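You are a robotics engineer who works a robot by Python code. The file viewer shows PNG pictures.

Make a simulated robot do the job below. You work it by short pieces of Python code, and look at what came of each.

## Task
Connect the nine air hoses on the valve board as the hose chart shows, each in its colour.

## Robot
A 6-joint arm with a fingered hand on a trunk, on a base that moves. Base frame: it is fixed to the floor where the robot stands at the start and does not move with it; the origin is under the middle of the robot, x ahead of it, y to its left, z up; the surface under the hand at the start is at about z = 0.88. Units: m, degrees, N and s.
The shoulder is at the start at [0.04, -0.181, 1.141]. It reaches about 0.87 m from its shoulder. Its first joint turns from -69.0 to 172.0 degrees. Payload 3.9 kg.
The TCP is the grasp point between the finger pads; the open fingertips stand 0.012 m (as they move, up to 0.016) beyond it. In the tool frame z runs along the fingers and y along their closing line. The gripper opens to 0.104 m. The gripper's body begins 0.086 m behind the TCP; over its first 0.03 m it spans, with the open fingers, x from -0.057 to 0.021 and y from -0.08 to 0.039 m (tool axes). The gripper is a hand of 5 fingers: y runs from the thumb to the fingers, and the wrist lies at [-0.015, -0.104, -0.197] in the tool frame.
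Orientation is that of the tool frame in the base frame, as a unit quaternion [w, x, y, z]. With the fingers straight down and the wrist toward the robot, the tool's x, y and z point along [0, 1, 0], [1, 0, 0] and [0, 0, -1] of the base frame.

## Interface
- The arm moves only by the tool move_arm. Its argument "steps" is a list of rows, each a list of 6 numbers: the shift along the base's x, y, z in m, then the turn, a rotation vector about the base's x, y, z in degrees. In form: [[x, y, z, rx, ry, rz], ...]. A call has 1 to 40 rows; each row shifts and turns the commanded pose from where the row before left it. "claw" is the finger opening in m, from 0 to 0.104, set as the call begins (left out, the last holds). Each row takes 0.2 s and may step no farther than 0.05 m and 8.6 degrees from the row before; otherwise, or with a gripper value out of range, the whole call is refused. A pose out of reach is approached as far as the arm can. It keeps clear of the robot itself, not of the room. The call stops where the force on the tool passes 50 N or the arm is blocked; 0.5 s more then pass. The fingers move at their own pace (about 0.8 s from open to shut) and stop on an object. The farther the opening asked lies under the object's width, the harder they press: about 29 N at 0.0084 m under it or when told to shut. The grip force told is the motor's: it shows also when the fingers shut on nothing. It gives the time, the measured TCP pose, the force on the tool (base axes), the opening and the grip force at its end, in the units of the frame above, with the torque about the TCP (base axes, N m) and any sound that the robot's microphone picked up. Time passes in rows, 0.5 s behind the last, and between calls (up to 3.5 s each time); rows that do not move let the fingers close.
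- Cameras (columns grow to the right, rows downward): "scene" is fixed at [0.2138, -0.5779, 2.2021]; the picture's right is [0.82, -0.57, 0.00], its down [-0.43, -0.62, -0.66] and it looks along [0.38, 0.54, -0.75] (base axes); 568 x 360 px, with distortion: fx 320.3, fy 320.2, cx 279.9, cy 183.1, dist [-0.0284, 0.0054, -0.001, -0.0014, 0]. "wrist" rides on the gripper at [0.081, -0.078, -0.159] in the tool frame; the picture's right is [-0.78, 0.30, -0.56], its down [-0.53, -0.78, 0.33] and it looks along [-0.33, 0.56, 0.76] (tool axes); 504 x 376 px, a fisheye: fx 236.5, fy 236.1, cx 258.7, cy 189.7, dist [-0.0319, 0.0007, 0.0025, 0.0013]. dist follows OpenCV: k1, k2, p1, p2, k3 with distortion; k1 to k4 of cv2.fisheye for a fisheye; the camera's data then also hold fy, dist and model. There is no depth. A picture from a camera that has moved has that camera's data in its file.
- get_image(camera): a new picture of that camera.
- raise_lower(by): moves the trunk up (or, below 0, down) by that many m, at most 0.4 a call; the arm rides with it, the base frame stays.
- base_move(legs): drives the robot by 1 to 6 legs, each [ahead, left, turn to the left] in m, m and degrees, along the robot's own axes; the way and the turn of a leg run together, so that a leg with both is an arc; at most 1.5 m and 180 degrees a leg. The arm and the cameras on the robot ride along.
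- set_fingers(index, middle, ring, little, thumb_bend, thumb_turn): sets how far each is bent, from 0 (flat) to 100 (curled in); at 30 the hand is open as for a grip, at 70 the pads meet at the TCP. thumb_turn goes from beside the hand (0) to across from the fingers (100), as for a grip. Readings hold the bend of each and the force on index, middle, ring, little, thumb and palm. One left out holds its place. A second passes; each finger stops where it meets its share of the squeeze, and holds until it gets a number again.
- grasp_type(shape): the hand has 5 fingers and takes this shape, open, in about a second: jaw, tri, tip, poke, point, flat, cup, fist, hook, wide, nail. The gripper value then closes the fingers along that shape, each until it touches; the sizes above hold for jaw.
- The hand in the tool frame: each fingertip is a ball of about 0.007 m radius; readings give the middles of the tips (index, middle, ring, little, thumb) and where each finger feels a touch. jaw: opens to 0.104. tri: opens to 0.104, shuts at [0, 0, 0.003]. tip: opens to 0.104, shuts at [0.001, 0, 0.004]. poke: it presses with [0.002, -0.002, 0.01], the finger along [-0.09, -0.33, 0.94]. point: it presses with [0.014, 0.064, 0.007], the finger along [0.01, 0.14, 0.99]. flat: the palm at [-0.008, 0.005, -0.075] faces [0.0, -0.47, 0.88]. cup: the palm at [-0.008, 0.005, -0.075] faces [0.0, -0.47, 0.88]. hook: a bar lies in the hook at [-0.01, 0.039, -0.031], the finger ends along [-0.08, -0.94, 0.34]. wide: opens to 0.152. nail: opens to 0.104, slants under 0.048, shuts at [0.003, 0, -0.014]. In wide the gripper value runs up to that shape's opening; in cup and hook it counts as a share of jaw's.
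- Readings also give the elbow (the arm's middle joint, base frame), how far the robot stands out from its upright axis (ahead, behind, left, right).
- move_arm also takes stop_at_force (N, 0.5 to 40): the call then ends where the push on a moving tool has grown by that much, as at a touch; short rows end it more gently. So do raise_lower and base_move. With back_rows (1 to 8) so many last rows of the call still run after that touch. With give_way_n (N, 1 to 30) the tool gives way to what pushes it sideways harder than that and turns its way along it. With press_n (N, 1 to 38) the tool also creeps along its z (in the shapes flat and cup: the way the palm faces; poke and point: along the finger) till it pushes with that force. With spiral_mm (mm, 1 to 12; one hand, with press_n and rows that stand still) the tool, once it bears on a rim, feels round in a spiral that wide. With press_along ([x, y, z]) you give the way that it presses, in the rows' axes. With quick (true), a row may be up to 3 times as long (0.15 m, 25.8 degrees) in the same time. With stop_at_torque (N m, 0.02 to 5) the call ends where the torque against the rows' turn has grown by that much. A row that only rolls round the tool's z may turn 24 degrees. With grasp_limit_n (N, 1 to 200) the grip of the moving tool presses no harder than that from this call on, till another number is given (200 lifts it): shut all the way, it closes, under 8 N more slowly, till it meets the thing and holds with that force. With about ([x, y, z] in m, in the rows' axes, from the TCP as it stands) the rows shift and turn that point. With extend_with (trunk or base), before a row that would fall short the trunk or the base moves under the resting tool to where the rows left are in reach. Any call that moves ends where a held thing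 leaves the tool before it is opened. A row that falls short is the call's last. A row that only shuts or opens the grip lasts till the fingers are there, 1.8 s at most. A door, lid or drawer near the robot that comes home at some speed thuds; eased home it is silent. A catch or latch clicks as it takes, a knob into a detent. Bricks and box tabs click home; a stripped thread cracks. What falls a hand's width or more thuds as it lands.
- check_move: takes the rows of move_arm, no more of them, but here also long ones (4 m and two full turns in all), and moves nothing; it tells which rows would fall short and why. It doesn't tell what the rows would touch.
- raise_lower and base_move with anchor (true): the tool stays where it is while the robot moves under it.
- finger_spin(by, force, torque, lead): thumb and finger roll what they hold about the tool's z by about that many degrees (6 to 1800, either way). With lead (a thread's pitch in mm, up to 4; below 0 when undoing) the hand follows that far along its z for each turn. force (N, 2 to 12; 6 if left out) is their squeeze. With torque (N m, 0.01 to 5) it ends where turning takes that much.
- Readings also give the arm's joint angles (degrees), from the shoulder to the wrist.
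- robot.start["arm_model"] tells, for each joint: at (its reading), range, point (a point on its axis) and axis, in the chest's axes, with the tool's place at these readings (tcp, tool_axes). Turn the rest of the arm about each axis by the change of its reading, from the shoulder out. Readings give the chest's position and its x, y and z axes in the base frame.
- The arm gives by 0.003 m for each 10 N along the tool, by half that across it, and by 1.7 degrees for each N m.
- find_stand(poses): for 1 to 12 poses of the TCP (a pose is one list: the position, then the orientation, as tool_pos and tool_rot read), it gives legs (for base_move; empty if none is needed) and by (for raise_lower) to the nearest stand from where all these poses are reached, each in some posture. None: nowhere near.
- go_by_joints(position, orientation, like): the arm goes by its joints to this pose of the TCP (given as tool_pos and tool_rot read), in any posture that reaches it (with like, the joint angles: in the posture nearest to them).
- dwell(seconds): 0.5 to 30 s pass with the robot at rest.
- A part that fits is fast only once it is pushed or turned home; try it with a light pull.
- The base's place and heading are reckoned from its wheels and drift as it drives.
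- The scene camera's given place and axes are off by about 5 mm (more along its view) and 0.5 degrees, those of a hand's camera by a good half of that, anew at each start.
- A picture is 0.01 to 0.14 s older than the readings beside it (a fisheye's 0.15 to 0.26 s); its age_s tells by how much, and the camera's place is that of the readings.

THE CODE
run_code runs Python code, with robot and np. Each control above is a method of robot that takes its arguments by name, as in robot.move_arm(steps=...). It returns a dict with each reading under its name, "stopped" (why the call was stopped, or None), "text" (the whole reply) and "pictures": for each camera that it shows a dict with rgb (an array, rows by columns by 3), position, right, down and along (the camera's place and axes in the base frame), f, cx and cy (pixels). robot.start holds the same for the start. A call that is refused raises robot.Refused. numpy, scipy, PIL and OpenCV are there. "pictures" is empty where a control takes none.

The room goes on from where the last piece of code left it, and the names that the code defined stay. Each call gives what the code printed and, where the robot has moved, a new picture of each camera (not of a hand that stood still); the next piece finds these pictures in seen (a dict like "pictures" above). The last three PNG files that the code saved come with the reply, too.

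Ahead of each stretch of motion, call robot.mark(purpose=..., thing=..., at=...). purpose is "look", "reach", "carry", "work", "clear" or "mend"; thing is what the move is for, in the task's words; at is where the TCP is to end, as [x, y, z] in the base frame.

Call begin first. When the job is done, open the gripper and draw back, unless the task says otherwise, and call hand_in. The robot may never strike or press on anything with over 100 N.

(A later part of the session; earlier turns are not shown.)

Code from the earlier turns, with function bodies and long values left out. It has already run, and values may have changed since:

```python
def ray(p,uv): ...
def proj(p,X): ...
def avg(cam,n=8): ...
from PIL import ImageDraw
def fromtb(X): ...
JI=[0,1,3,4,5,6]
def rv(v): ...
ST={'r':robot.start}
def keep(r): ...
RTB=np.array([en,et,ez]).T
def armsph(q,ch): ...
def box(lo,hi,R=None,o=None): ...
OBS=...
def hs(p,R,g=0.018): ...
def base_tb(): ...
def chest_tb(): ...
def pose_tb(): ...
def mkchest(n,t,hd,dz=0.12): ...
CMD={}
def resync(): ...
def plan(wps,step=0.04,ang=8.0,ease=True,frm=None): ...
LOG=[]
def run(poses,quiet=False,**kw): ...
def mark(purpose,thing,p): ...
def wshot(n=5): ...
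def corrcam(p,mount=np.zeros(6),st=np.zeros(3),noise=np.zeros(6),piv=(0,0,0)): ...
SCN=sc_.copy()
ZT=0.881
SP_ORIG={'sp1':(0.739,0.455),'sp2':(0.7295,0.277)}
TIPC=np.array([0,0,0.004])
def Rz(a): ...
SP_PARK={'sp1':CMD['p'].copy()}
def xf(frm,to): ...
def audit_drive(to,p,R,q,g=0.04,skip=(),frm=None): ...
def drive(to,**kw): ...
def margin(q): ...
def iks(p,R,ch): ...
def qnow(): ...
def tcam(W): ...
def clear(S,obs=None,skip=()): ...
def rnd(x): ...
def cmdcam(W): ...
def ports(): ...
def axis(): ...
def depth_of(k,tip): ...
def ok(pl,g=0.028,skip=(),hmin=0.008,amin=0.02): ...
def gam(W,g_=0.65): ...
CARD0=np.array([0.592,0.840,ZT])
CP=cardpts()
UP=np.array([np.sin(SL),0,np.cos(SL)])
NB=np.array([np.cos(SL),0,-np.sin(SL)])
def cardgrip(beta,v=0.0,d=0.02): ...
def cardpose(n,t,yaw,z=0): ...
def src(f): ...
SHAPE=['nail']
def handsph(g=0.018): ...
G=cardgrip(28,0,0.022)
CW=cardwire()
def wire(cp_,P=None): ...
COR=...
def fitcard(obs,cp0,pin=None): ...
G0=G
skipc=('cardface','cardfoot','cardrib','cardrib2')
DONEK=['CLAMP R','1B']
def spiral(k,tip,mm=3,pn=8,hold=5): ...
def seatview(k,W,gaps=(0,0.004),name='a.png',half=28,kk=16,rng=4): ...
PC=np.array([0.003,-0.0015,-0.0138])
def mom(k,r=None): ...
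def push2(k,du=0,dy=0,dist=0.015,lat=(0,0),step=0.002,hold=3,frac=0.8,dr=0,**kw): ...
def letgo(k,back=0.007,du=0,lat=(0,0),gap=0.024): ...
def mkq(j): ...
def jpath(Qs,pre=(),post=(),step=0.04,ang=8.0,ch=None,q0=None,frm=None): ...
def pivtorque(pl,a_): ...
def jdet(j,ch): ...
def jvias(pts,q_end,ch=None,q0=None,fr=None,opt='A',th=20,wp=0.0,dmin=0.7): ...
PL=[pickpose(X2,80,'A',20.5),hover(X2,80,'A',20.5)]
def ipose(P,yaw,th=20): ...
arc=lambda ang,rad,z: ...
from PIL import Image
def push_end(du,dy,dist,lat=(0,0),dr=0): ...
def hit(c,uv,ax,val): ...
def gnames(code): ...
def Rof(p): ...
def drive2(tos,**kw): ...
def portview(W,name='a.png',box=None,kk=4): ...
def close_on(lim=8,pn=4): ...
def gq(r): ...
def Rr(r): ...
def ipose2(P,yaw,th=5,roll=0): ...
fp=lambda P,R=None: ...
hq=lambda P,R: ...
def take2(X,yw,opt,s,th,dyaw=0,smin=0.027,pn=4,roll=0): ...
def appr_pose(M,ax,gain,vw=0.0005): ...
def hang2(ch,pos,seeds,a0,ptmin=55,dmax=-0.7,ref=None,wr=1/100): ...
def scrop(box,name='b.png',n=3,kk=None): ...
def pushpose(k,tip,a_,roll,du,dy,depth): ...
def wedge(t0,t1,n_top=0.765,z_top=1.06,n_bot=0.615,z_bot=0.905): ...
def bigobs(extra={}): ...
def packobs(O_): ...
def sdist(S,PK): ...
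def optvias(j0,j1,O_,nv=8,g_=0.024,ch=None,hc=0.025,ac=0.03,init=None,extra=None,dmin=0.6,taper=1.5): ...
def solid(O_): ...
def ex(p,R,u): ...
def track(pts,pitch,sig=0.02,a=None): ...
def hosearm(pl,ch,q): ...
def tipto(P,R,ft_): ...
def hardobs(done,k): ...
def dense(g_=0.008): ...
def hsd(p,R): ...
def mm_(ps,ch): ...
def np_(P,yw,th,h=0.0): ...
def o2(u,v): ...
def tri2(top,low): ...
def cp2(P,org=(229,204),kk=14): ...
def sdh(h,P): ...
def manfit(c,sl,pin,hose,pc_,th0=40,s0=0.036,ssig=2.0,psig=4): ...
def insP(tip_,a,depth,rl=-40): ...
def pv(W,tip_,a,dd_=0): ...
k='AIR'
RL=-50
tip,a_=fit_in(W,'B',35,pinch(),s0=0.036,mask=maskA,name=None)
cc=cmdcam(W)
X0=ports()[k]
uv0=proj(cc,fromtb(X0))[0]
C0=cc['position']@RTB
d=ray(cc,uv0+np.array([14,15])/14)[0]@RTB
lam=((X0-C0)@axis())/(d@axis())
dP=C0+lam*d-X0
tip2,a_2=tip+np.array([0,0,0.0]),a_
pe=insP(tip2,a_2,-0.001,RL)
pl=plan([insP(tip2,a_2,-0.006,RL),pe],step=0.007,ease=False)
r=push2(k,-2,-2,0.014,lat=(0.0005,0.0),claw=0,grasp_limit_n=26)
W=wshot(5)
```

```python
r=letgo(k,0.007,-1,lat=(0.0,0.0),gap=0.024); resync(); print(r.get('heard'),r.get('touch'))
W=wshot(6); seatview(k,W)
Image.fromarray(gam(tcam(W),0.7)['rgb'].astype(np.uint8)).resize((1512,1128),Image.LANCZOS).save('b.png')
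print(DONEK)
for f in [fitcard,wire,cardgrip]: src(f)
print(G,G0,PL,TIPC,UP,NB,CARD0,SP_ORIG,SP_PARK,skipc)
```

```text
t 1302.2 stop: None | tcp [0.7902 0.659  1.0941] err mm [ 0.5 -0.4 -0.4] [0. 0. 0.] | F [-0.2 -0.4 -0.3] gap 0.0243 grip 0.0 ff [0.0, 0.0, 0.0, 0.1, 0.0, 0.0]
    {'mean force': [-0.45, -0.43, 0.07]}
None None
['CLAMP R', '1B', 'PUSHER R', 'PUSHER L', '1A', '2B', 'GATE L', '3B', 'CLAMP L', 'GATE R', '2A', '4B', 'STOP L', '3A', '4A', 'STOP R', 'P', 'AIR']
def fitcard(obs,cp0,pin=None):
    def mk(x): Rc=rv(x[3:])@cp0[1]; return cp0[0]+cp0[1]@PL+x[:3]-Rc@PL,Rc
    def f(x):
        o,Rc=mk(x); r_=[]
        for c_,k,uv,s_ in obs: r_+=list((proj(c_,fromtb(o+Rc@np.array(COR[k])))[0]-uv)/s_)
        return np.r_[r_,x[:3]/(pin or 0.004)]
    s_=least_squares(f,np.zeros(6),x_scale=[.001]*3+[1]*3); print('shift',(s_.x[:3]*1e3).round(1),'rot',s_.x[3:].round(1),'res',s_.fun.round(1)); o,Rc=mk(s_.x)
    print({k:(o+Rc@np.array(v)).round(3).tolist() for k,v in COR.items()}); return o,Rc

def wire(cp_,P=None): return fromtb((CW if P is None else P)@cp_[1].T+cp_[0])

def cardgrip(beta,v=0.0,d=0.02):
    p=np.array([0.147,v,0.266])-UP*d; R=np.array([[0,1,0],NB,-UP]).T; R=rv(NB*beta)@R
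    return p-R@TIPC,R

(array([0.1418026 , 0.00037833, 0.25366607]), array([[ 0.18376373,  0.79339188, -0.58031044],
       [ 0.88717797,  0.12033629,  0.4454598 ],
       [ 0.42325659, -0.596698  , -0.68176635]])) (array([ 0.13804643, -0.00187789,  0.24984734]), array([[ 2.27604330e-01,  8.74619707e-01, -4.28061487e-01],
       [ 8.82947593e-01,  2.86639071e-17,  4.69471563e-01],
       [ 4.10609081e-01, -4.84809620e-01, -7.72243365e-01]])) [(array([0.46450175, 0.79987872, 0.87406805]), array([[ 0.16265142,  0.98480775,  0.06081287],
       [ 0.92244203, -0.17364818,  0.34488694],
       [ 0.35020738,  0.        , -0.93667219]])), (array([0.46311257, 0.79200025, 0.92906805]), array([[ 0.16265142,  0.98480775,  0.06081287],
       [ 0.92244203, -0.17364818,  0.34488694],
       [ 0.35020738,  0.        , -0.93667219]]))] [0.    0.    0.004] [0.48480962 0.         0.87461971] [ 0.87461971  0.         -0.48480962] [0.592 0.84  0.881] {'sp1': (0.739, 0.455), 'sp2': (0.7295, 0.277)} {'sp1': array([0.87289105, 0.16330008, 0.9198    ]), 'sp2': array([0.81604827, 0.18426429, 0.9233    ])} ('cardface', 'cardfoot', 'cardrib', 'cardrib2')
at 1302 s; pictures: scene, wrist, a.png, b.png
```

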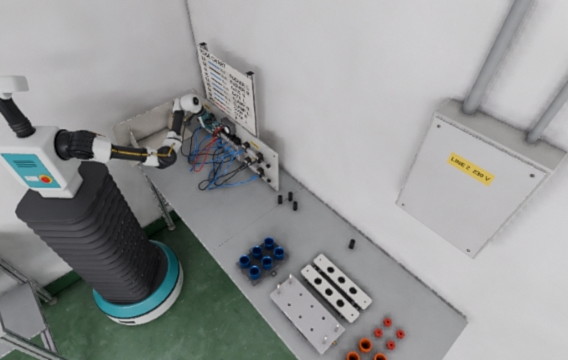

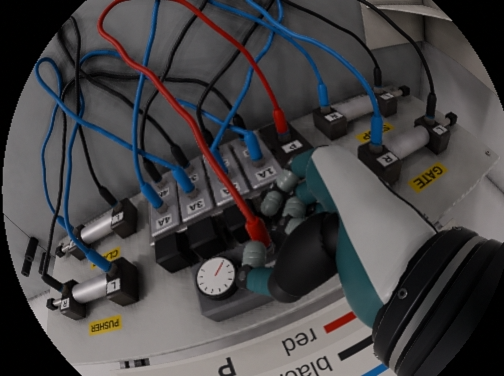

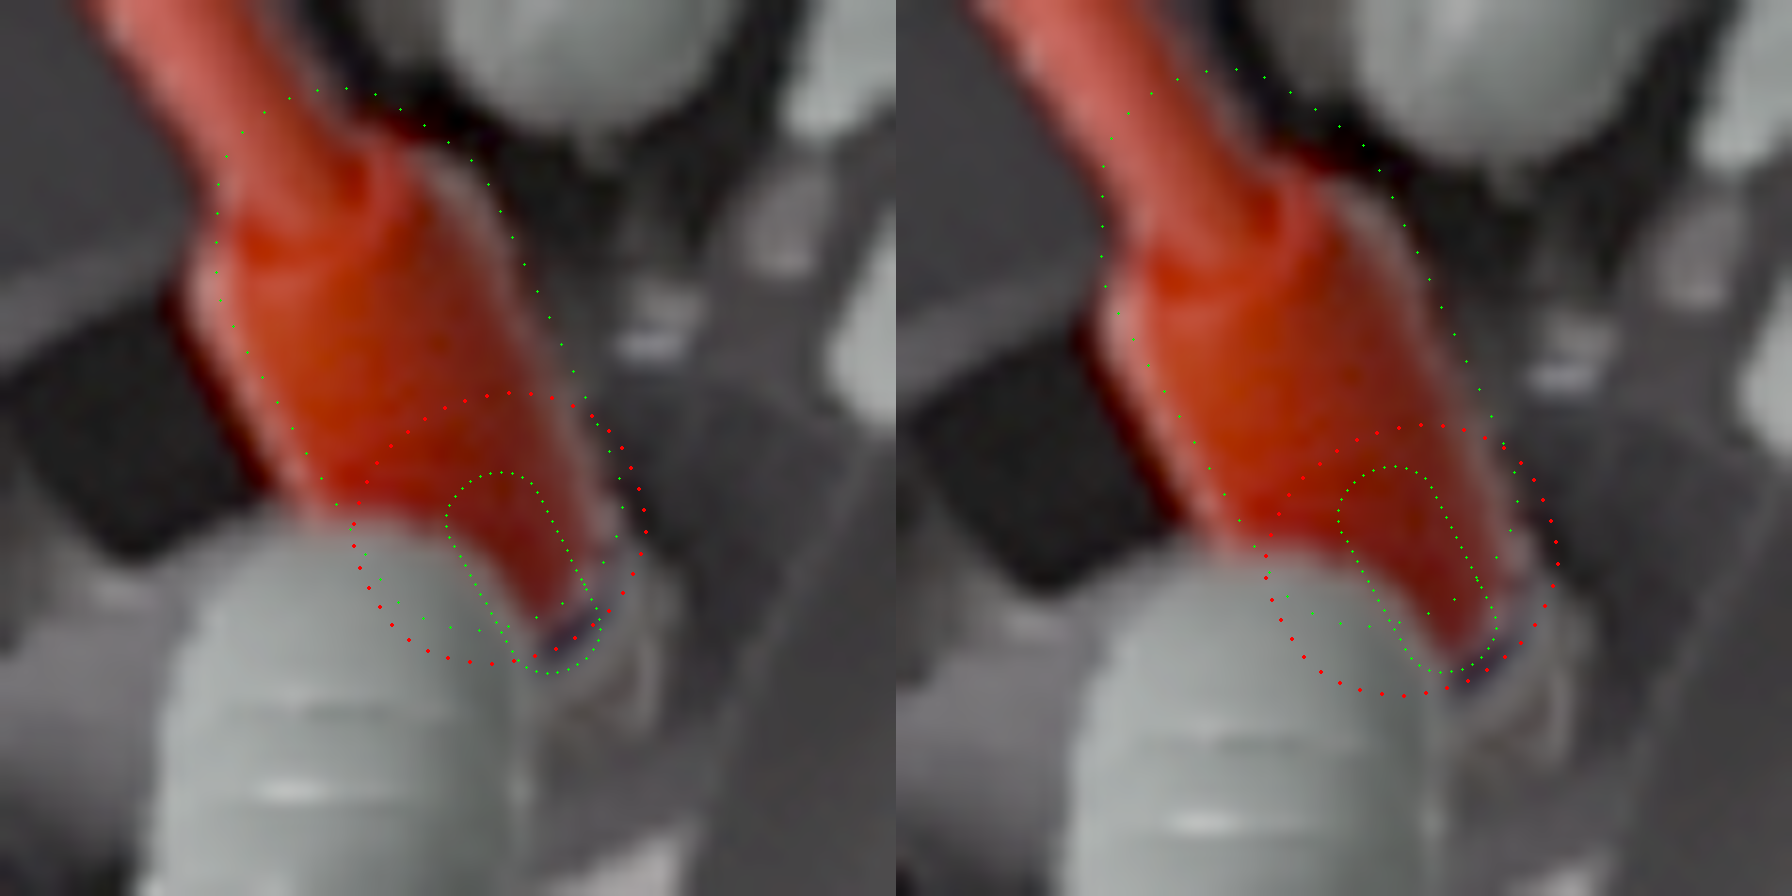

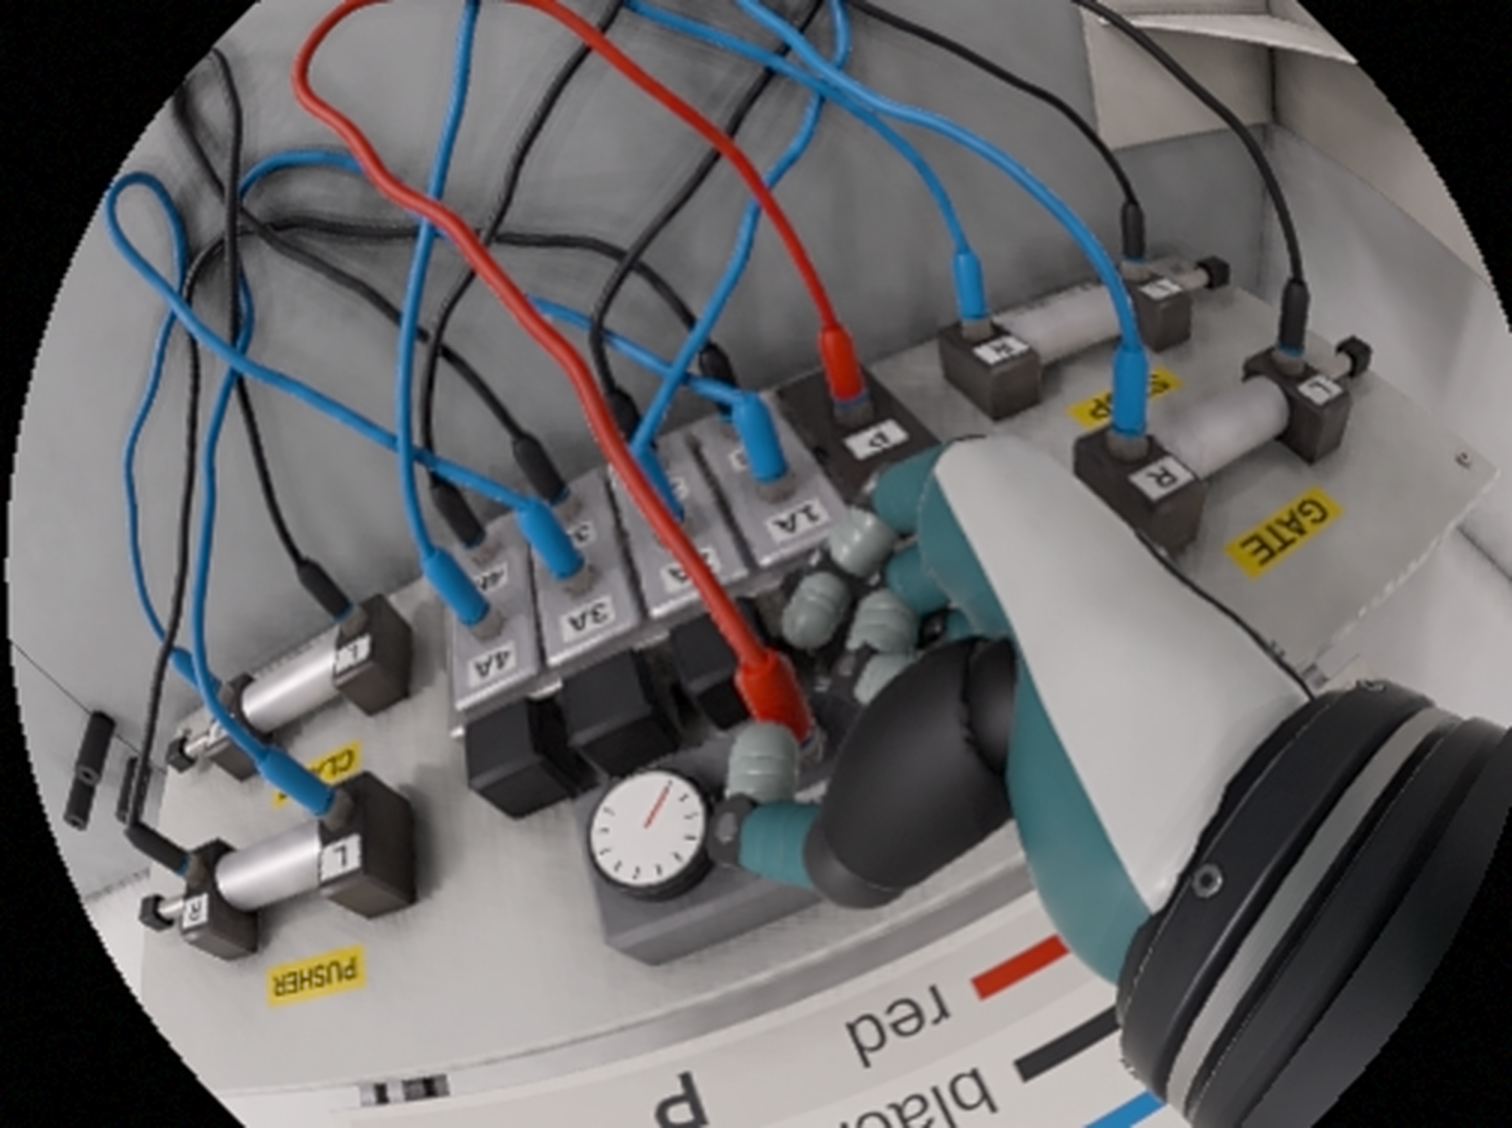

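```python
S=corrcam(avg('scene',8),SCN)
def ovl(c,P,box_,kk,name,gm=0.8,col='red'):
    I=Image.fromarray(np.clip(gam(c,gm)['rgb'],0,255).astype(np.uint8)).crop(box_).resize(((box_[2]-box_[0])*kk,(box_[3]-box_[1])*kk),Image.LANCZOS); dd=ImageDraw.Draw(I)
    for u,v in proj(c,P):
        u=(u-box_[0]+.5)*kk-.5; v=(v-box_[1]+.5)*kk-.5; dd.ellipse([u-1,v-1,u+1,v+1],fill=col)
    I.save(name)
CPK=cardpose(0.556,1.138,-90)
ovl(S,wire(CPK),(100,80,220,200),8,'a.png')
print(COR,len(CW),len(CP),OBS['cab'],OBS['wallL'])
def cg(cp_,beta=28,v=0,d=0.022):
    p,R=cardgrip(beta,v,d); return cp_[0]+cp_[1]@p,cp_[1]@R
def cpg(n,t,yaw,z=0):  # card pose from the place of its top edge's middle
    o=np.array([n,t,0])-Rz(yaw)@np.array([0.147,0,0]); return cardpose(o[0],o[1],yaw,z)
for st in [(-0.12,0.78,31),(-0.12,0.78,20),(-0.08,0.78,31),(-0.08,0.78,20),(-0.12,0.78,40)]:
    ch=mkchest(*st,0.20); print(st)
    for nm,cp_,d in [('pre',CPK,-0.04),('grip',CPK,0.022),('30',cpg(0.53,0.93,-60,0.03),0.022),('60',cpg(0.50,0.88,-30,0.03),0.022),('90',cpg(0.50,0.85,0,0.0),0.022),('mid',cpg(0.6,0.85,0,0.0),0.022),('end',cpg(0.715,0.85,0,0.0),0.022)]:
        print('  ',nm,[(q[JI].round().astype(int).tolist(),round(margin(q)),rnd(clear(armsph(q,ch),skip=skipc))[:2]) for q in iks(*cg(cp_,d=d),ch) if margin(q)>0][:2])
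```

```text
{'TL': [0.147, 0.207, 0.266], 'TR': [0.147, -0.207, 0.266], 'FL': [0, 0.207, 0.001], 'FR': [0, -0.207, 0.001], 'BL': [0.187, 0.207, 0.002], 'BR': [0.187, -0.207, 0.002]} 105 63 (array([ 0.96 , -0.485,  1.5  ]), array([0.06 , 0.155, 0.2  ]), array([[1., 0., 0.],
       [0., 1., 0.],
       [0., 0., 1.]])) (array([0.  , 1.22, 1.5 ]), array([2.  , 0.08, 1.5 ]), array([[1., 0., 0.],
       [0., 1., 0.],
       [0., 0., 1.]]))
(-0.12, 0.78, 31)
   pre [([67, -12, 45, -28, -103, 138], 10, (0.083, 'wallL')), ([67, -12, 45, 152, 103, -42], 10, (-0.017, 'wallL'))]
   grip [([67, -14, 34, -28, -94, 145], 8, (0.055, 'wallL')), ([67, -14, 34, 152, 94, -35], 8, (-0.036, 'wallL'))]
   30 [([52, -7, 74, -18, -106, 103], 9, (0.167, 'wallL')), ([52, -7, 74, 162, 106, -77], 2, (0.057, 'wallL'))]
   60 [([45, 4, 92, 6, -114, 78], 1, (0.265, 'wallL'))]
   90 [([44, 15, 87, 29, -112, 53], 3, (0.257, 'table')), ([44, 15, 87, -151, 112, -127], 3, (0.229, 'wallL'))]
   mid [([66, 15, 43, 23, -93, 38], 22, (0.218, 'hose AIR')), ([66, 15, 43, -157, 93, -142], 7, (0.211, 'wallL'))]
   end []
(-0.12, 0.78, 20)
   pre [([79, -22, 19, -26, -90, 144], 0, (0.085, 'wallL')), ([79, -22, 19, 154, 90, -36], 0, (-0.007, 'wallL'))]
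   grip []
   30 [([57, -19, 61, -22, -99, 102], 3, (0.166, 'wallL')), ([57, -19, 61, 158, 99, -78], 3, (0.056, 'wallL'))]
   60 [([51, -10, 80, -3, -108, 71], 7, (0.263, 'wallL'))]
   90 [([52, 0, 73, 18, -108, 44], 7, (0.282, 'hose AIR')), ([52, 0, 73, -162, 108, -136], 2, (0.217, 'wallL'))]
   mid []
   end []
(-0.08, 0.78, 31)
   pre [([60, -16, 59, -32, -109, 136], 6, (0.082, 'wallL')), ([60, -16, 59, 148, 109, -44], 6, (-0.021, 'wallL'))]
   grip [([58, -17, 50, -32, -101, 142], 5, (0.054, 'wallL')), ([58, -17, 50, 148, 101, -38], 5, (-0.041, 'wallL'))]
   30 [([47, -11, 84, -22, -111, 102], 4, (0.166, 'wallL')), ([47, -11, 84, 158, 111, -78], 4, (0.055, 'wallL'))]
   60 []
   90 []
   mid [([55, 16, 65, 26, -103, 45], 12, (0.217, 'hose AIR')), ([55, 16, 65, -154, 103, -135], 10, (0.218, 'wallL'))]
   end []
(-0.08, 0.78, 20)
   pre []
   grip []
   30 []
   60 [([46, -14, 90, -7, -113, 69], 2, (0.262, 'wallL'))]
   90 [([46, -2, 86, 17, -114, 46], 1, (0.26, 'table')), ([46, -2, 86, -163, 114, -134], 1, (0.22, 'wallL'))]
   mid [([65, 2, 45, 18, -95, 38], 20, (0.218, 'hose AIR')), ([65, 2, 45, -162, 95, -142], 2, (0.211, 'wallL'))]
   end []
(-0.12, 0.78, 40)
   pre [([61, -3, 58, -26, -110, 137], 5, (0.082, 'wallL')), ([61, -3, 58, 154, 110, -43], 5, (-0.02, 'wallL'))]
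   grip [([59, -5, 50, -26, -102, 142], 13, (0.054, 'wallL')), ([59, -5, 50, 154, 102, -38], 10, (-0.04, 'wallL'))]
   30 [([47, 4, 84, -12, -112, 107], 3, (0.168, 'wallL'))]
   60 []
   90 [([35, 32, 97, 44, -109, 65], 6, (0.24, 'table')), ([35, 32, 97, -136, 109, -115], 6, (0.24, 'table'))]
   mid [([55, 28, 60, 33, -99, 45], 16, (0.217, 'hose AIR')), ([55, 28, 60, -147, 99, -135], 16, (0.218, 'wallL'))]
   end []
at 1302 s; pictures: a.png
```

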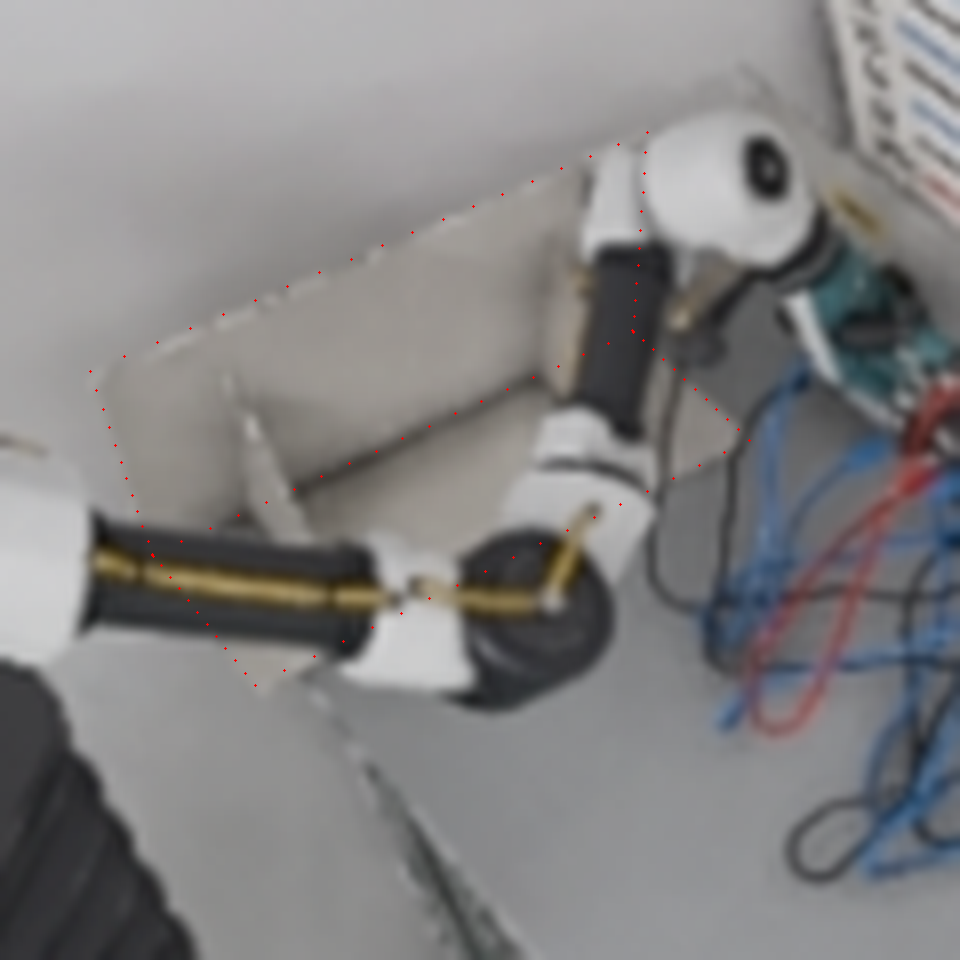

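```python
def cgt(cp_,beta,d=0.022,tl=0):
    p,R=cg(cp_,beta,0,d); pc_=p+R@TIPC; R2=rv(cp_[1][:,1]*tl)@R; return pc_-R2@TIPC,R2
import time; t0=time.time(); res=[]
KP=[(CPK,0.022,0),(CPK,-0.03,0),(cpg(0.535,0.93,-60,0.025),0.022,4),(cpg(0.51,0.88,-30,0.025),0.022,9),(cpg(0.505,0.86,0,0.005),0.022,13)]
for beta in (18,28,38,48):
  for st in [(-0.12,0.79,24),(-0.12,0.79,30),(-0.12,0.79,36),(-0.12,0.79,42)]:
    for dz in (0.12,0.20):
      ch=mkchest(*st,dz); o=[]
      for cp_,d,tl in KP:
        Q=[q for q in iks(*cgt(cp_,beta,d,tl),ch) if q[5]<0]
        if not Q: o.append(-99); break
        q=max(Q,key=margin); o.append(int(min(margin(q),q[3]-15,clear(armsph(q,ch),skip=skipc)[0]*400)))
      res.append((min(o),o,beta,st,dz))
res.sort(key=lambda x:-x[0])
for x in res[:12]: print(x)
print(time.time()-t0)
```

```text
(13, [13, 14, 14, 21, 26], 48, (-0.12, 0.79, 42), 0.2)
(8, [8, 9, 13, 15, 16], 48, (-0.12, 0.79, 36), 0.2)
(6, [10, 12, 10, 6, 6], 38, (-0.12, 0.79, 36), 0.2)
(6, [15, 8, 6, 10, 11], 38, (-0.12, 0.79, 42), 0.2)
(4, [5, 6, 12, 5, 4], 38, (-0.12, 0.79, 30), 0.2)
(3, [3, 4, 7, 13, 12], 48, (-0.12, 0.79, 30), 0.2)
(2, [2, 3, 9, 2, 2], 28, (-0.12, 0.79, 24), 0.2)
(2, [7, 9, 6, 2, 8], 48, (-0.12, 0.79, 36), 0.12)
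(2, [11, 5, 2, 11, 21], 48, (-0.12, 0.79, 42), 0.12)
(0, [7, 9, 8, 0, 0], 28, (-0.12, 0.79, 30), 0.2)
(0, [10, 3, 0, 0, 0], 28, (-0.12, 0.79, 42), 0.2)
(0, [0, 1, 6, 7, 4], 38, (-0.12, 0.79, 24), 0.2)
0.9969799518585205
at 1302 s; pictures: none, as the robot has not moved
```

```python
ch=chest_tb(); p0,R0=CMD['p'].copy(),CMD['R'].copy(); ST3=(-0.12,0.785,38)
b1=(p0-R0[:,2]*0.016-axis()*0.004,R0); b2=(p0-R0[:,2]*0.04-axis()*0.035,R0)
pl=plan([b1,b2],step=0.025)
good=ok(pl,0.024,skip=('plug AIR','hose AIR'),hmin=0.0)
audit_drive(ST3,*pl[-1],ST['qend'],0.024,skip=('plug AIR','hose AIR'))
f=xf(base_tb(),ST3); print(pl[-1][0].round(3),f(*pl[-1])[0].round(3),(pl[-1][0]+R0@PC).round(3))
print(ST['r'].get('stands out'),[k_ for k_ in ST['r'] if k_ not in('pictures','text')])
```

```text
rows 4 ikerr 0.000 jump 5 margin (10, 3, [20, 47, 101, 23, -105, -72]) arm (0.124, 'chart', 6, 0) hand (0.028, 'fit AIR', 4, 0) end [20, 47, 101, 23, -105, -72]
drive [ -0.082   0.115 -10.9  ] arm (0.1706287670368597, 'chart', 6, np.float64(0.0)) hand (0.07982192688855594, 'fit AIR', 4, np.float64(0.0)) max n 0.018
[0.73  0.682 1.114] [0.565 0.575 1.114] [0.719 0.687 1.122]
[0.504, 0.305, 0.284, 0.659] ['stopped', 'time_s', 'tool_pos', 'tool_rot', 'wrist_force', 'mean force', 'torque', 'finger_gap', 'grip_force', 'shape', 'bend', 'finger forces', 'fingertips', 'joint angles', 'elbow', "joints allow a turn about the tool's z of", 'trunk travel left (down, up)', 'robot x, y, heading', 'stands out', 'chest position', 'chest axes']
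at 1302 s; pictures: scene, wrist
```

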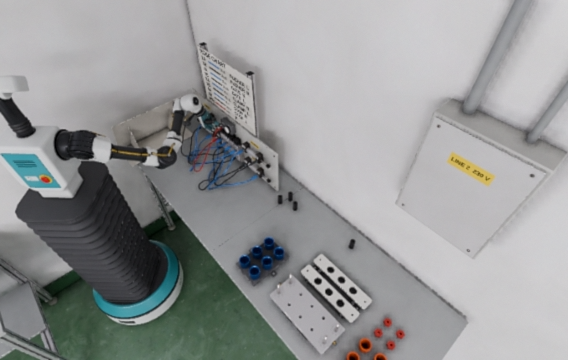

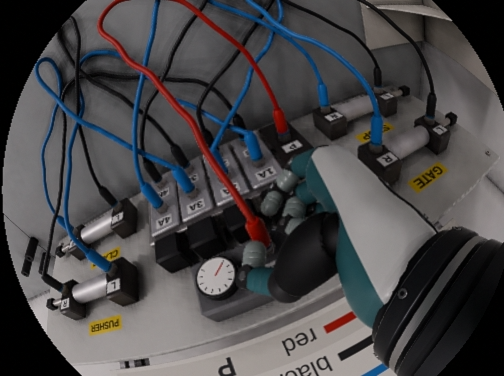

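```python
if good:
    mark('clear','hose plug in AIR',pl[-1][0]); r=run(pl)
    Wfin=wshot(8); Image.fromarray(gam(tcam(Wfin),0.7)['rgb'].astype(np.uint8)).resize((1512,1128),Image.LANCZOS).save('b.png')
    if not r['stopped']:
        mark('reach','stand card',f(*pl[-1])[0]); r=drive(ST3)
        Wfin2=wshot(8); Image.fromarray(gam(tcam(Wfin2),0.7)['rgb'].astype(np.uint8)).resize((1512,1128),Image.LANCZOS).save('a.png')
        Sfin=corrcam(avg('scene',10),SCN)
        Image.fromarray(gam(Sfin,0.8)['rgb'].astype(np.uint8)).crop((160,100,300,210)).resize((1260,990),Image.LANCZOS).save('c.png')
```

```text
t 1303.6 stop: None | tcp [0.7297 0.6821 1.1132] err mm [-0.5  0.5 -1.3] [ 0.1 -0.   0.2] | F [0.6 1.1 0.2] gap 0.0243 grip 0.1 ff [0.0, 0.1, 0.0, 0.0, 0.0, 0.0]
t 1305.6 stop: None | tcp [0.567  0.5751 1.1142] err mm None None | F [ 1.1 -0.   0.1] gap 0.0243 grip 0.1 ff [0.1, 0.1, 0.0, 0.1, 0.1, 0.0]
base [-0.1182  0.7794 38.3   ]
at 1306 s; pictures: scene, wrist, b.png, a.png, c.png
```

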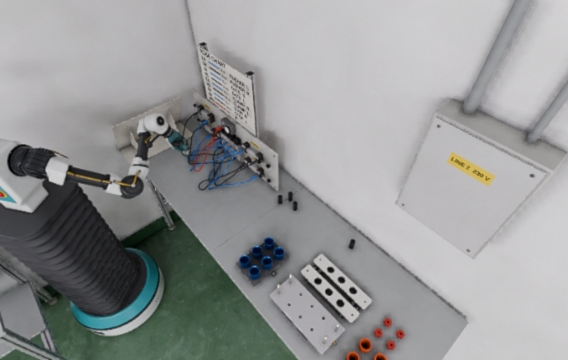

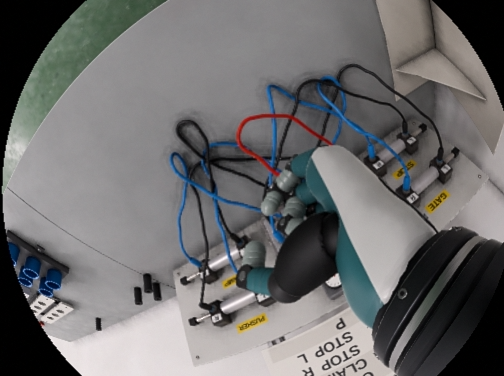

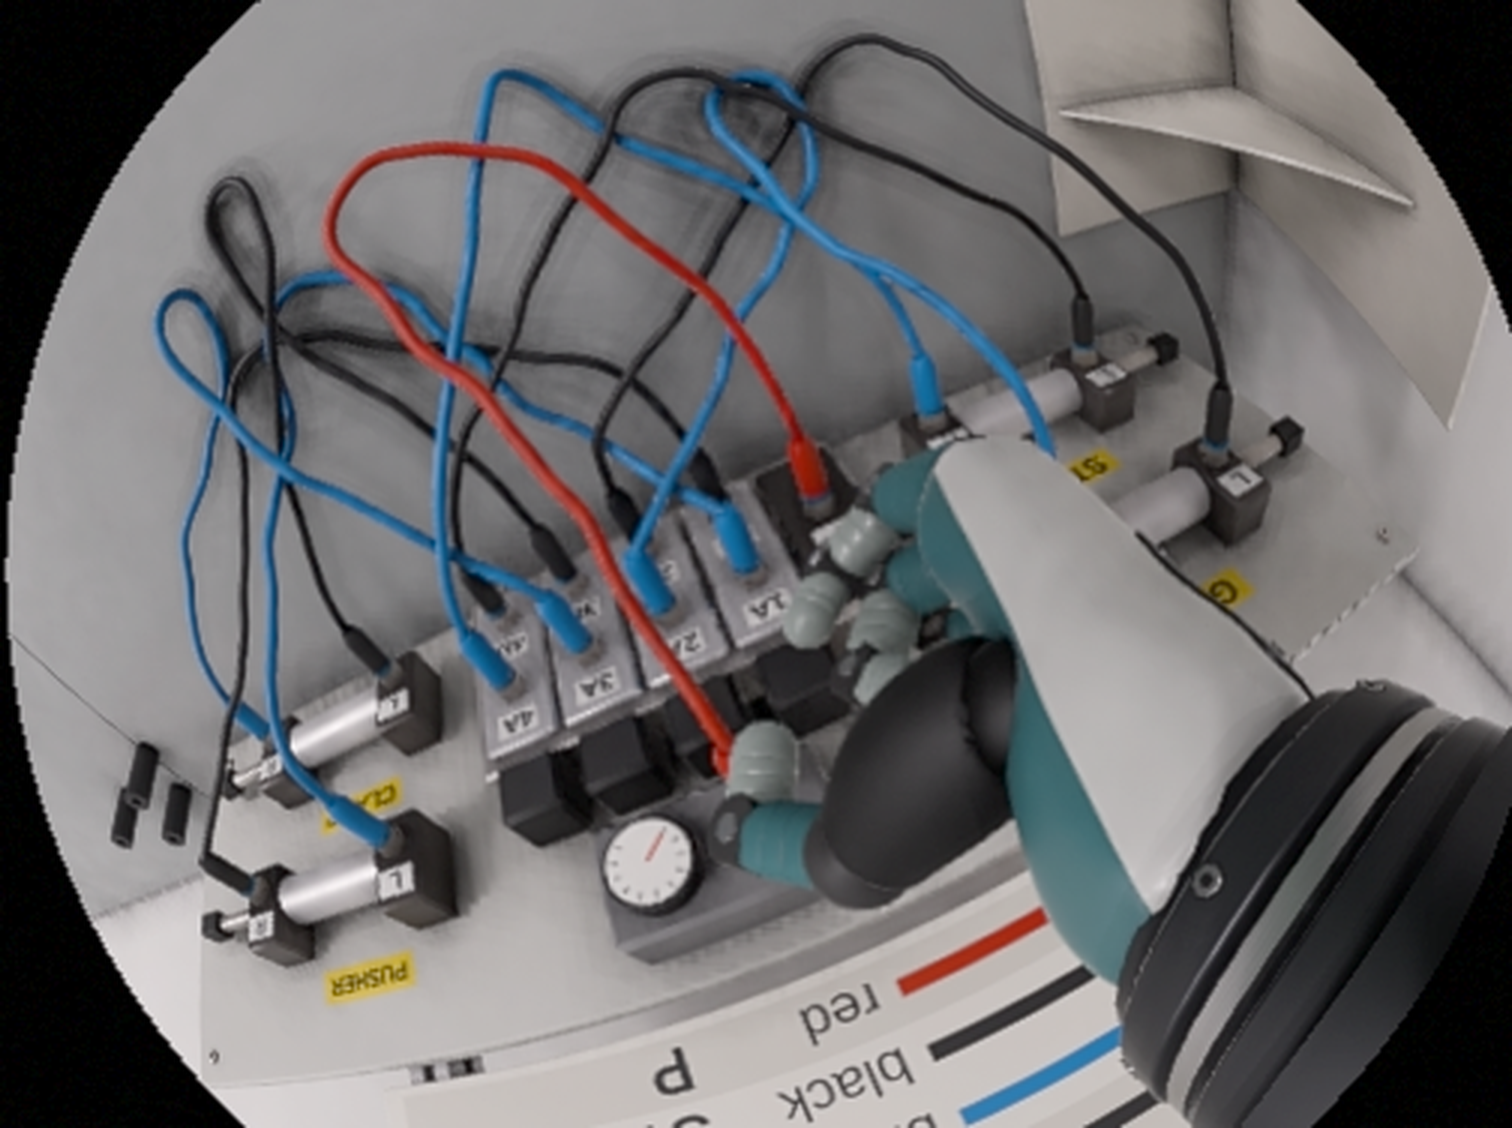

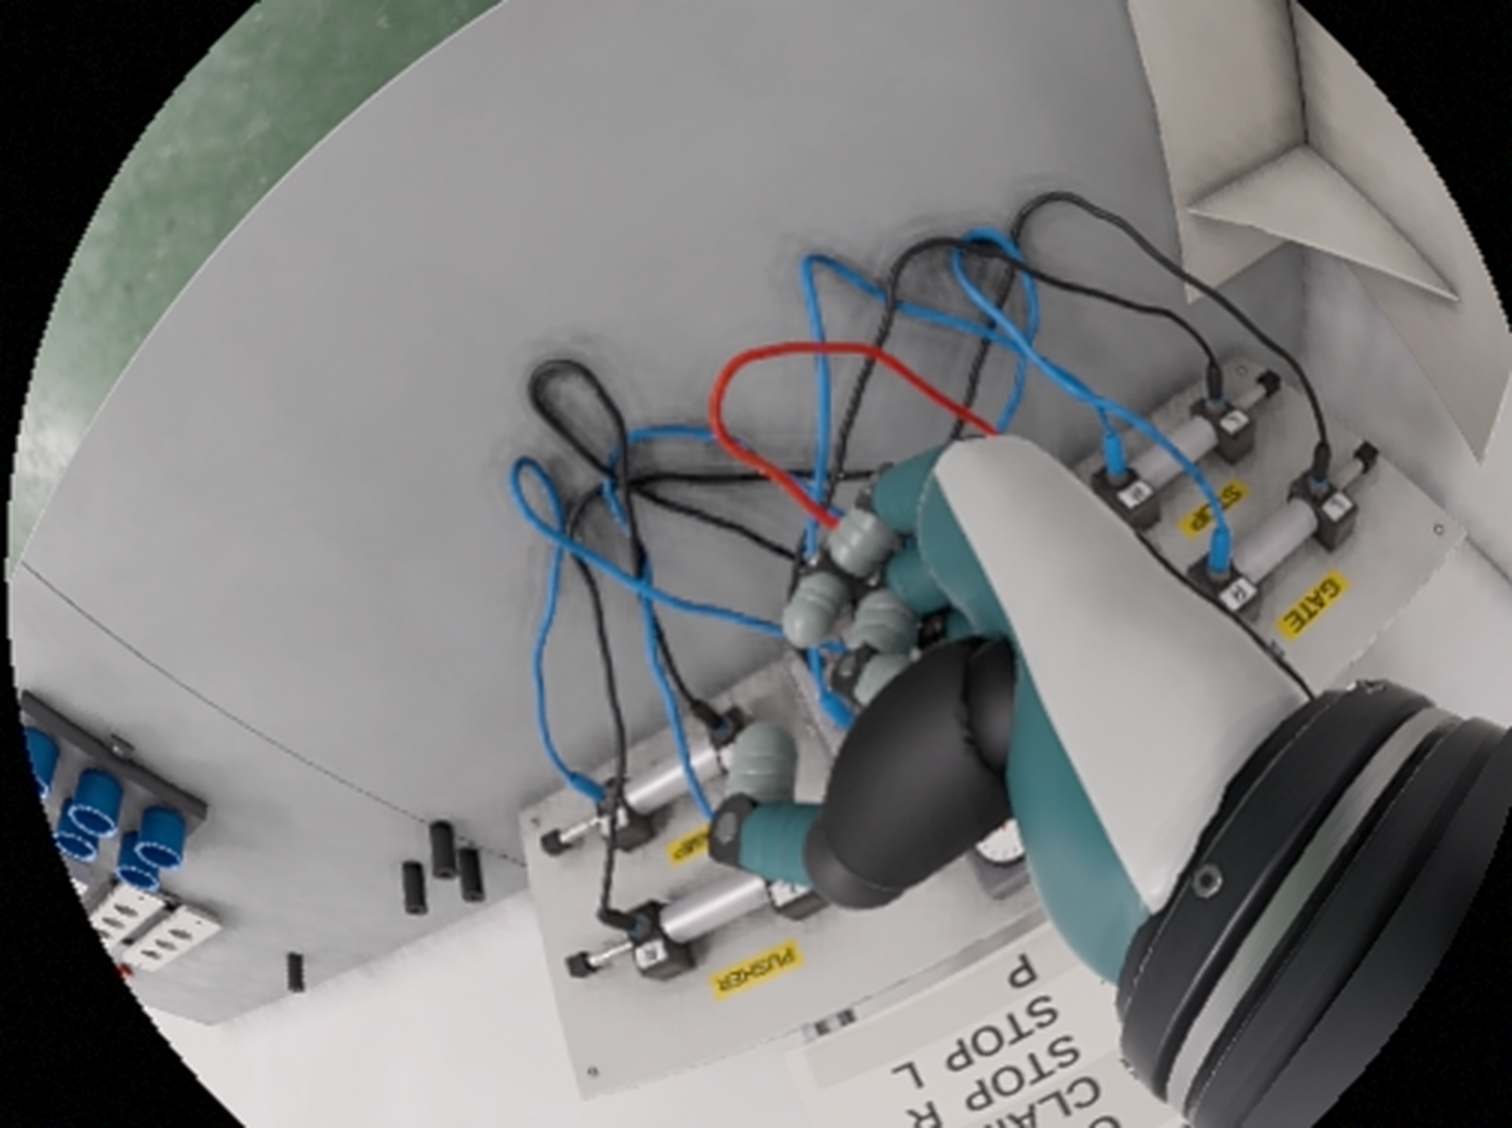

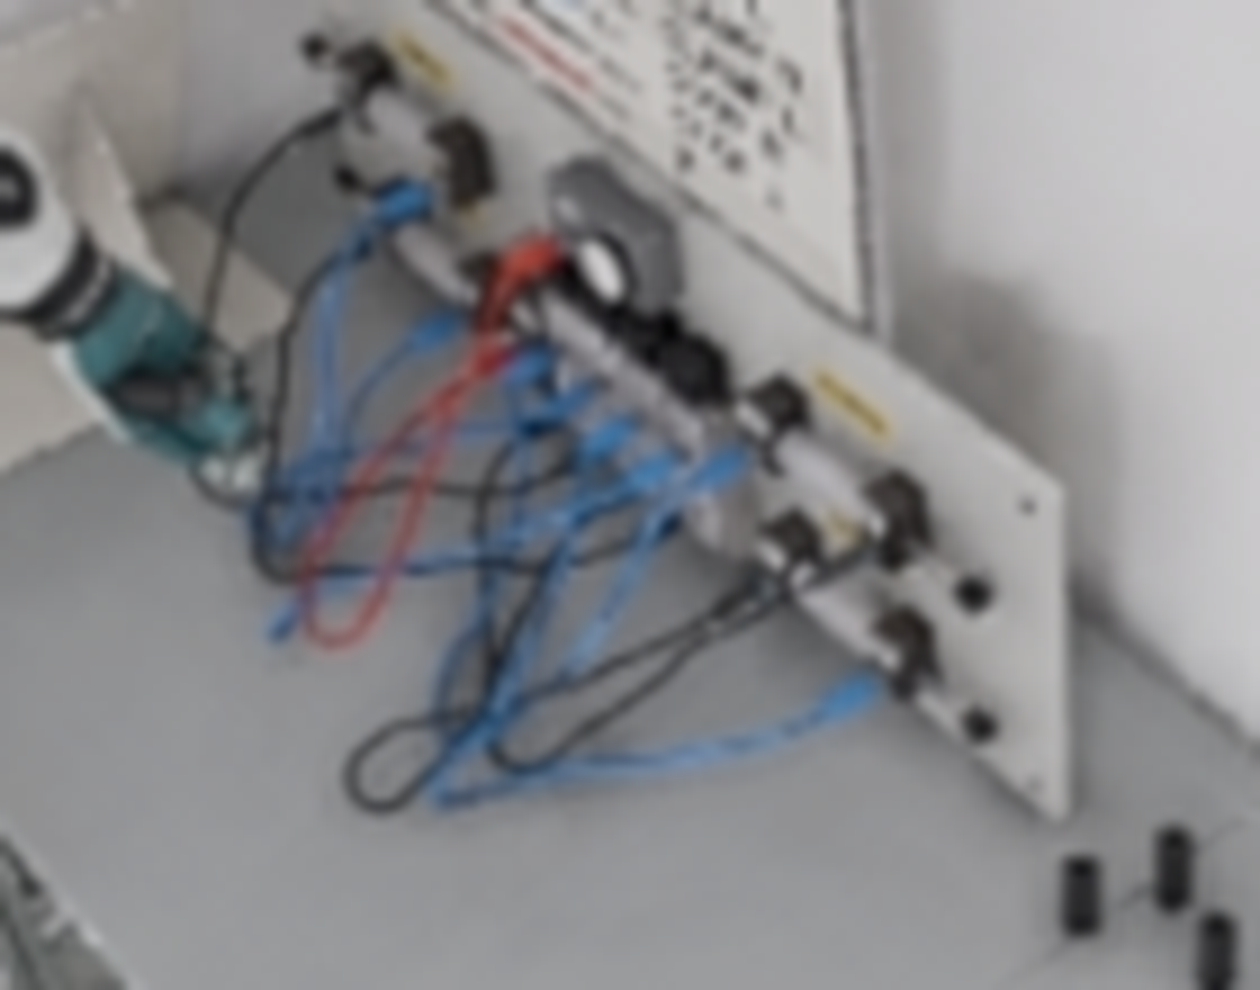

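```python
SHAPE[0]='jaw'; BETA=36; ch=chest_tb()
OBS['cardrib']=box([0.05,-0.112,0],[0.16,-0.102,0.15],rv([0,0,-90]),[0.556,1.138,ZT]); OBS['cardrib2']=box([0.05,0.102,0],[0.16,0.112,0.15],rv([0,0,-90]),[0.556,1.138,ZT])
for d in (-0.045,-0.03,0.02):
    ps=cgt(CPK,BETA,d); print(d,ps[0].round(3),[(q[JI].round().astype(int).tolist(),round(margin(q)),rnd(clear(armsph(q,ch),skip=skipc))[:2]) for q in iks(*ps,ch) if margin(q)>0][:1],rnd(clear(hs(*ps,0.05))))
for cp_,tl in [(cpg(0.556,0.98,-90,0.025),0),(cpg(0.535,0.93,-60,0.025),4),(cpg(0.51,0.88,-30,0.025),9),(cpg(0.505,0.86,0,0.005),13),(cpg(0.56,0.86,0,0.005),13),(cpg(0.625,0.86,0,0.005),13),(cpg(0.625,0.86,0,0.00),0)]:
    ps=cgt(cp_,BETA,0.02,tl); print(ps[0].round(3),[(q[JI].round().astype(int).tolist(),round(margin(q)),rnd(clear(armsph(q,ch),skip=skipc))[:2]) for q in iks(*ps,ch) if margin(q)>0][:1])
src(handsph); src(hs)
print([(round(r_['time_s']),r_['finger_gap'],r_['finger forces'],np.round(r_['wrist_force'],1).tolist()) for r_ in LOG if r_.get('shape')=='jaw' and r_['grip_force']>15][:12])
```

```text
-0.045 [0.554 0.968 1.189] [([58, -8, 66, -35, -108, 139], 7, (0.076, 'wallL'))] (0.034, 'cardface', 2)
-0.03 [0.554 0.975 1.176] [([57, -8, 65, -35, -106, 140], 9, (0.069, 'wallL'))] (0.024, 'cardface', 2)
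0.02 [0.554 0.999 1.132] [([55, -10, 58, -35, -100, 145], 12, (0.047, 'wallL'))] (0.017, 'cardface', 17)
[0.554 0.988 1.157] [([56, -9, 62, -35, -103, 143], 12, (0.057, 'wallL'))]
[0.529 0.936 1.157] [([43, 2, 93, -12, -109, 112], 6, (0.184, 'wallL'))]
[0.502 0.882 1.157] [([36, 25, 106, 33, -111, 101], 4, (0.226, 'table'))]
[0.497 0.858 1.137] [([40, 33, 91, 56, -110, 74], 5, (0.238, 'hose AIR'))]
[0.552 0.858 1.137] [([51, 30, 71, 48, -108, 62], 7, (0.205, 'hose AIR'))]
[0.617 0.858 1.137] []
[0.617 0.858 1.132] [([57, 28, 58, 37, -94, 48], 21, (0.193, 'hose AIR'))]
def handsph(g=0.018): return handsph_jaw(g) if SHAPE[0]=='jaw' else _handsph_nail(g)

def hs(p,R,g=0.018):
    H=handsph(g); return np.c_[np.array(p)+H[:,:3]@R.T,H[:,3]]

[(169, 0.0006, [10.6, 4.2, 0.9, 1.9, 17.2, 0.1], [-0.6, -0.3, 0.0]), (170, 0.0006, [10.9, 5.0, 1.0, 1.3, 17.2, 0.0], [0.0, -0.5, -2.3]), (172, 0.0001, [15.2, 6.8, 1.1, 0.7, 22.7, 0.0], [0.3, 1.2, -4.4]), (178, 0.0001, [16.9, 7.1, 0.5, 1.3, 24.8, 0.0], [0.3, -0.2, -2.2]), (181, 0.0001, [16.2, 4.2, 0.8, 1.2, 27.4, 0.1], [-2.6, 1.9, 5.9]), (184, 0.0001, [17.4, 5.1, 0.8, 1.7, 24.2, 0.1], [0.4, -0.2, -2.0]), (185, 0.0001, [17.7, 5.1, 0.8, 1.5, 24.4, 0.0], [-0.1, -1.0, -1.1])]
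at 1306 s; pictures: none, as the robot has not moved
```

```python
pre=cgt(CPK,BETA,-0.035); j0=qnow()[JI]; j1=max([q for q in iks(*pre,ch) if q[5]<0],key=margin)[JI]; print(j0.round(),j1.round(),jdet(j0,ch),jdet(j1,ch))
O_=solid(bigobs({'wedge':wedge(0.4,1.0,n_top=0.765,z_top=1.1,n_bot=0.555,z_bot=0.93)}))
V=optvias(j0,j1,O_,nv=8,g_=0.06,hc=0.035,ac=0.06)
pl=jpath(V+[pre])
print(ok(pl,0.06,amin=0.04)); print([p.round(2).tolist() for p,R in pl[::2]])
```

```text
[  20.   48.  102.   24. -106.  -72.] [  57.   -8.   65.  -35. -107.  140.] -1.4746723938840691 -4.191126798784857
cost 15.1 [[25, 41, 100, 16, -100, -48], [33, 28, 95, 2, -95, -2], [41, 16, 88, -13, -94, 45], [48, 4, 79, -25, -97, 92]]
rows 29 ikerr 0.000 jump 8 margin (8, 28, [57, -8, 65, -35, -107, 140]) arm (0.071, 'wallL', 7, 28) hand (0.027, 'cardface', 12, 25) end [57, -8, 65, -35, -107, 140]
True
[[0.57, 0.58, 1.11], [0.57, 0.61, 1.12], [0.58, 0.64, 1.12], [0.58, 0.66, 1.12], [0.59, 0.69, 1.12], [0.59, 0.72, 1.13], [0.59, 0.75, 1.13], [0.59, 0.78, 1.13], [0.6, 0.81, 1.14], [0.6, 0.84, 1.14], [0.59, 0.87, 1.15], [0.59, 0.9, 1.16], [0.58, 0.93, 1.16], [0.57, 0.96, 1.17], [0.55, 0.97, 1.18]]
at 1306 s; pictures: scene, wrist
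```

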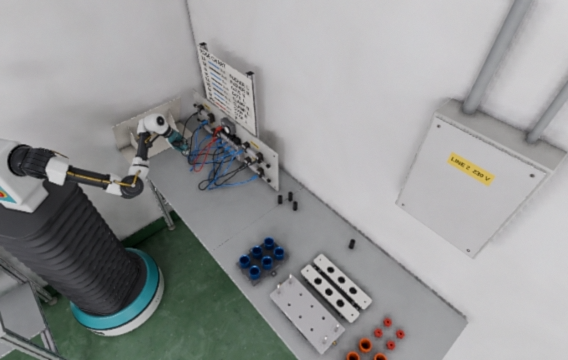

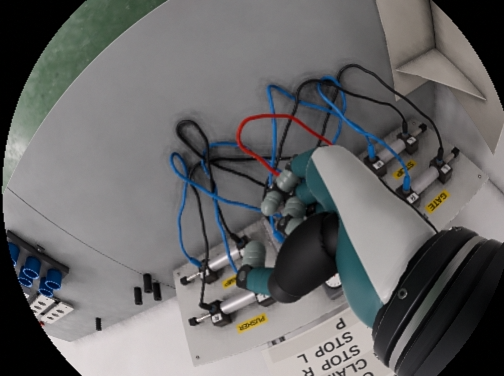

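```python
mark('reach','stand card',cgt(CPK,BETA,0.02)[0])
r=keep(robot.grasp_type(shape='jaw')); print(r['finger_gap'],r['stopped'])
r=run(pl,hold=1,claw=0.055,grasp_limit_n=28)
W=wshot(5); c=cmdcam(W); ovl(c,wire(CPK),(0,0,504,376),2,'a.png',gm=0.7)
print(r['fingertips'])
```

```text
0.0974 None
t 1312.8 stop: None | tcp [0.5536 0.9731 1.1824] err mm [-0.   0.7  2. ] [-0.  -0.3 -0.1] | F [ 0.6  0.2 -0.5] gap 0.0549 grip 0.0 ff [0.0, 0.1, 0.1, 0.0, 0.0, 0.0]
[[0.0061, 0.0336, 0.0047], [-0.0101, 0.0352, 0.0047], [-0.0268, 0.0357, 0.0], [-0.0423, 0.0371, -0.0123], [0.0003, -0.0355, 0.003]]
at 1313 s; pictures: scene, wrist, a.png
```

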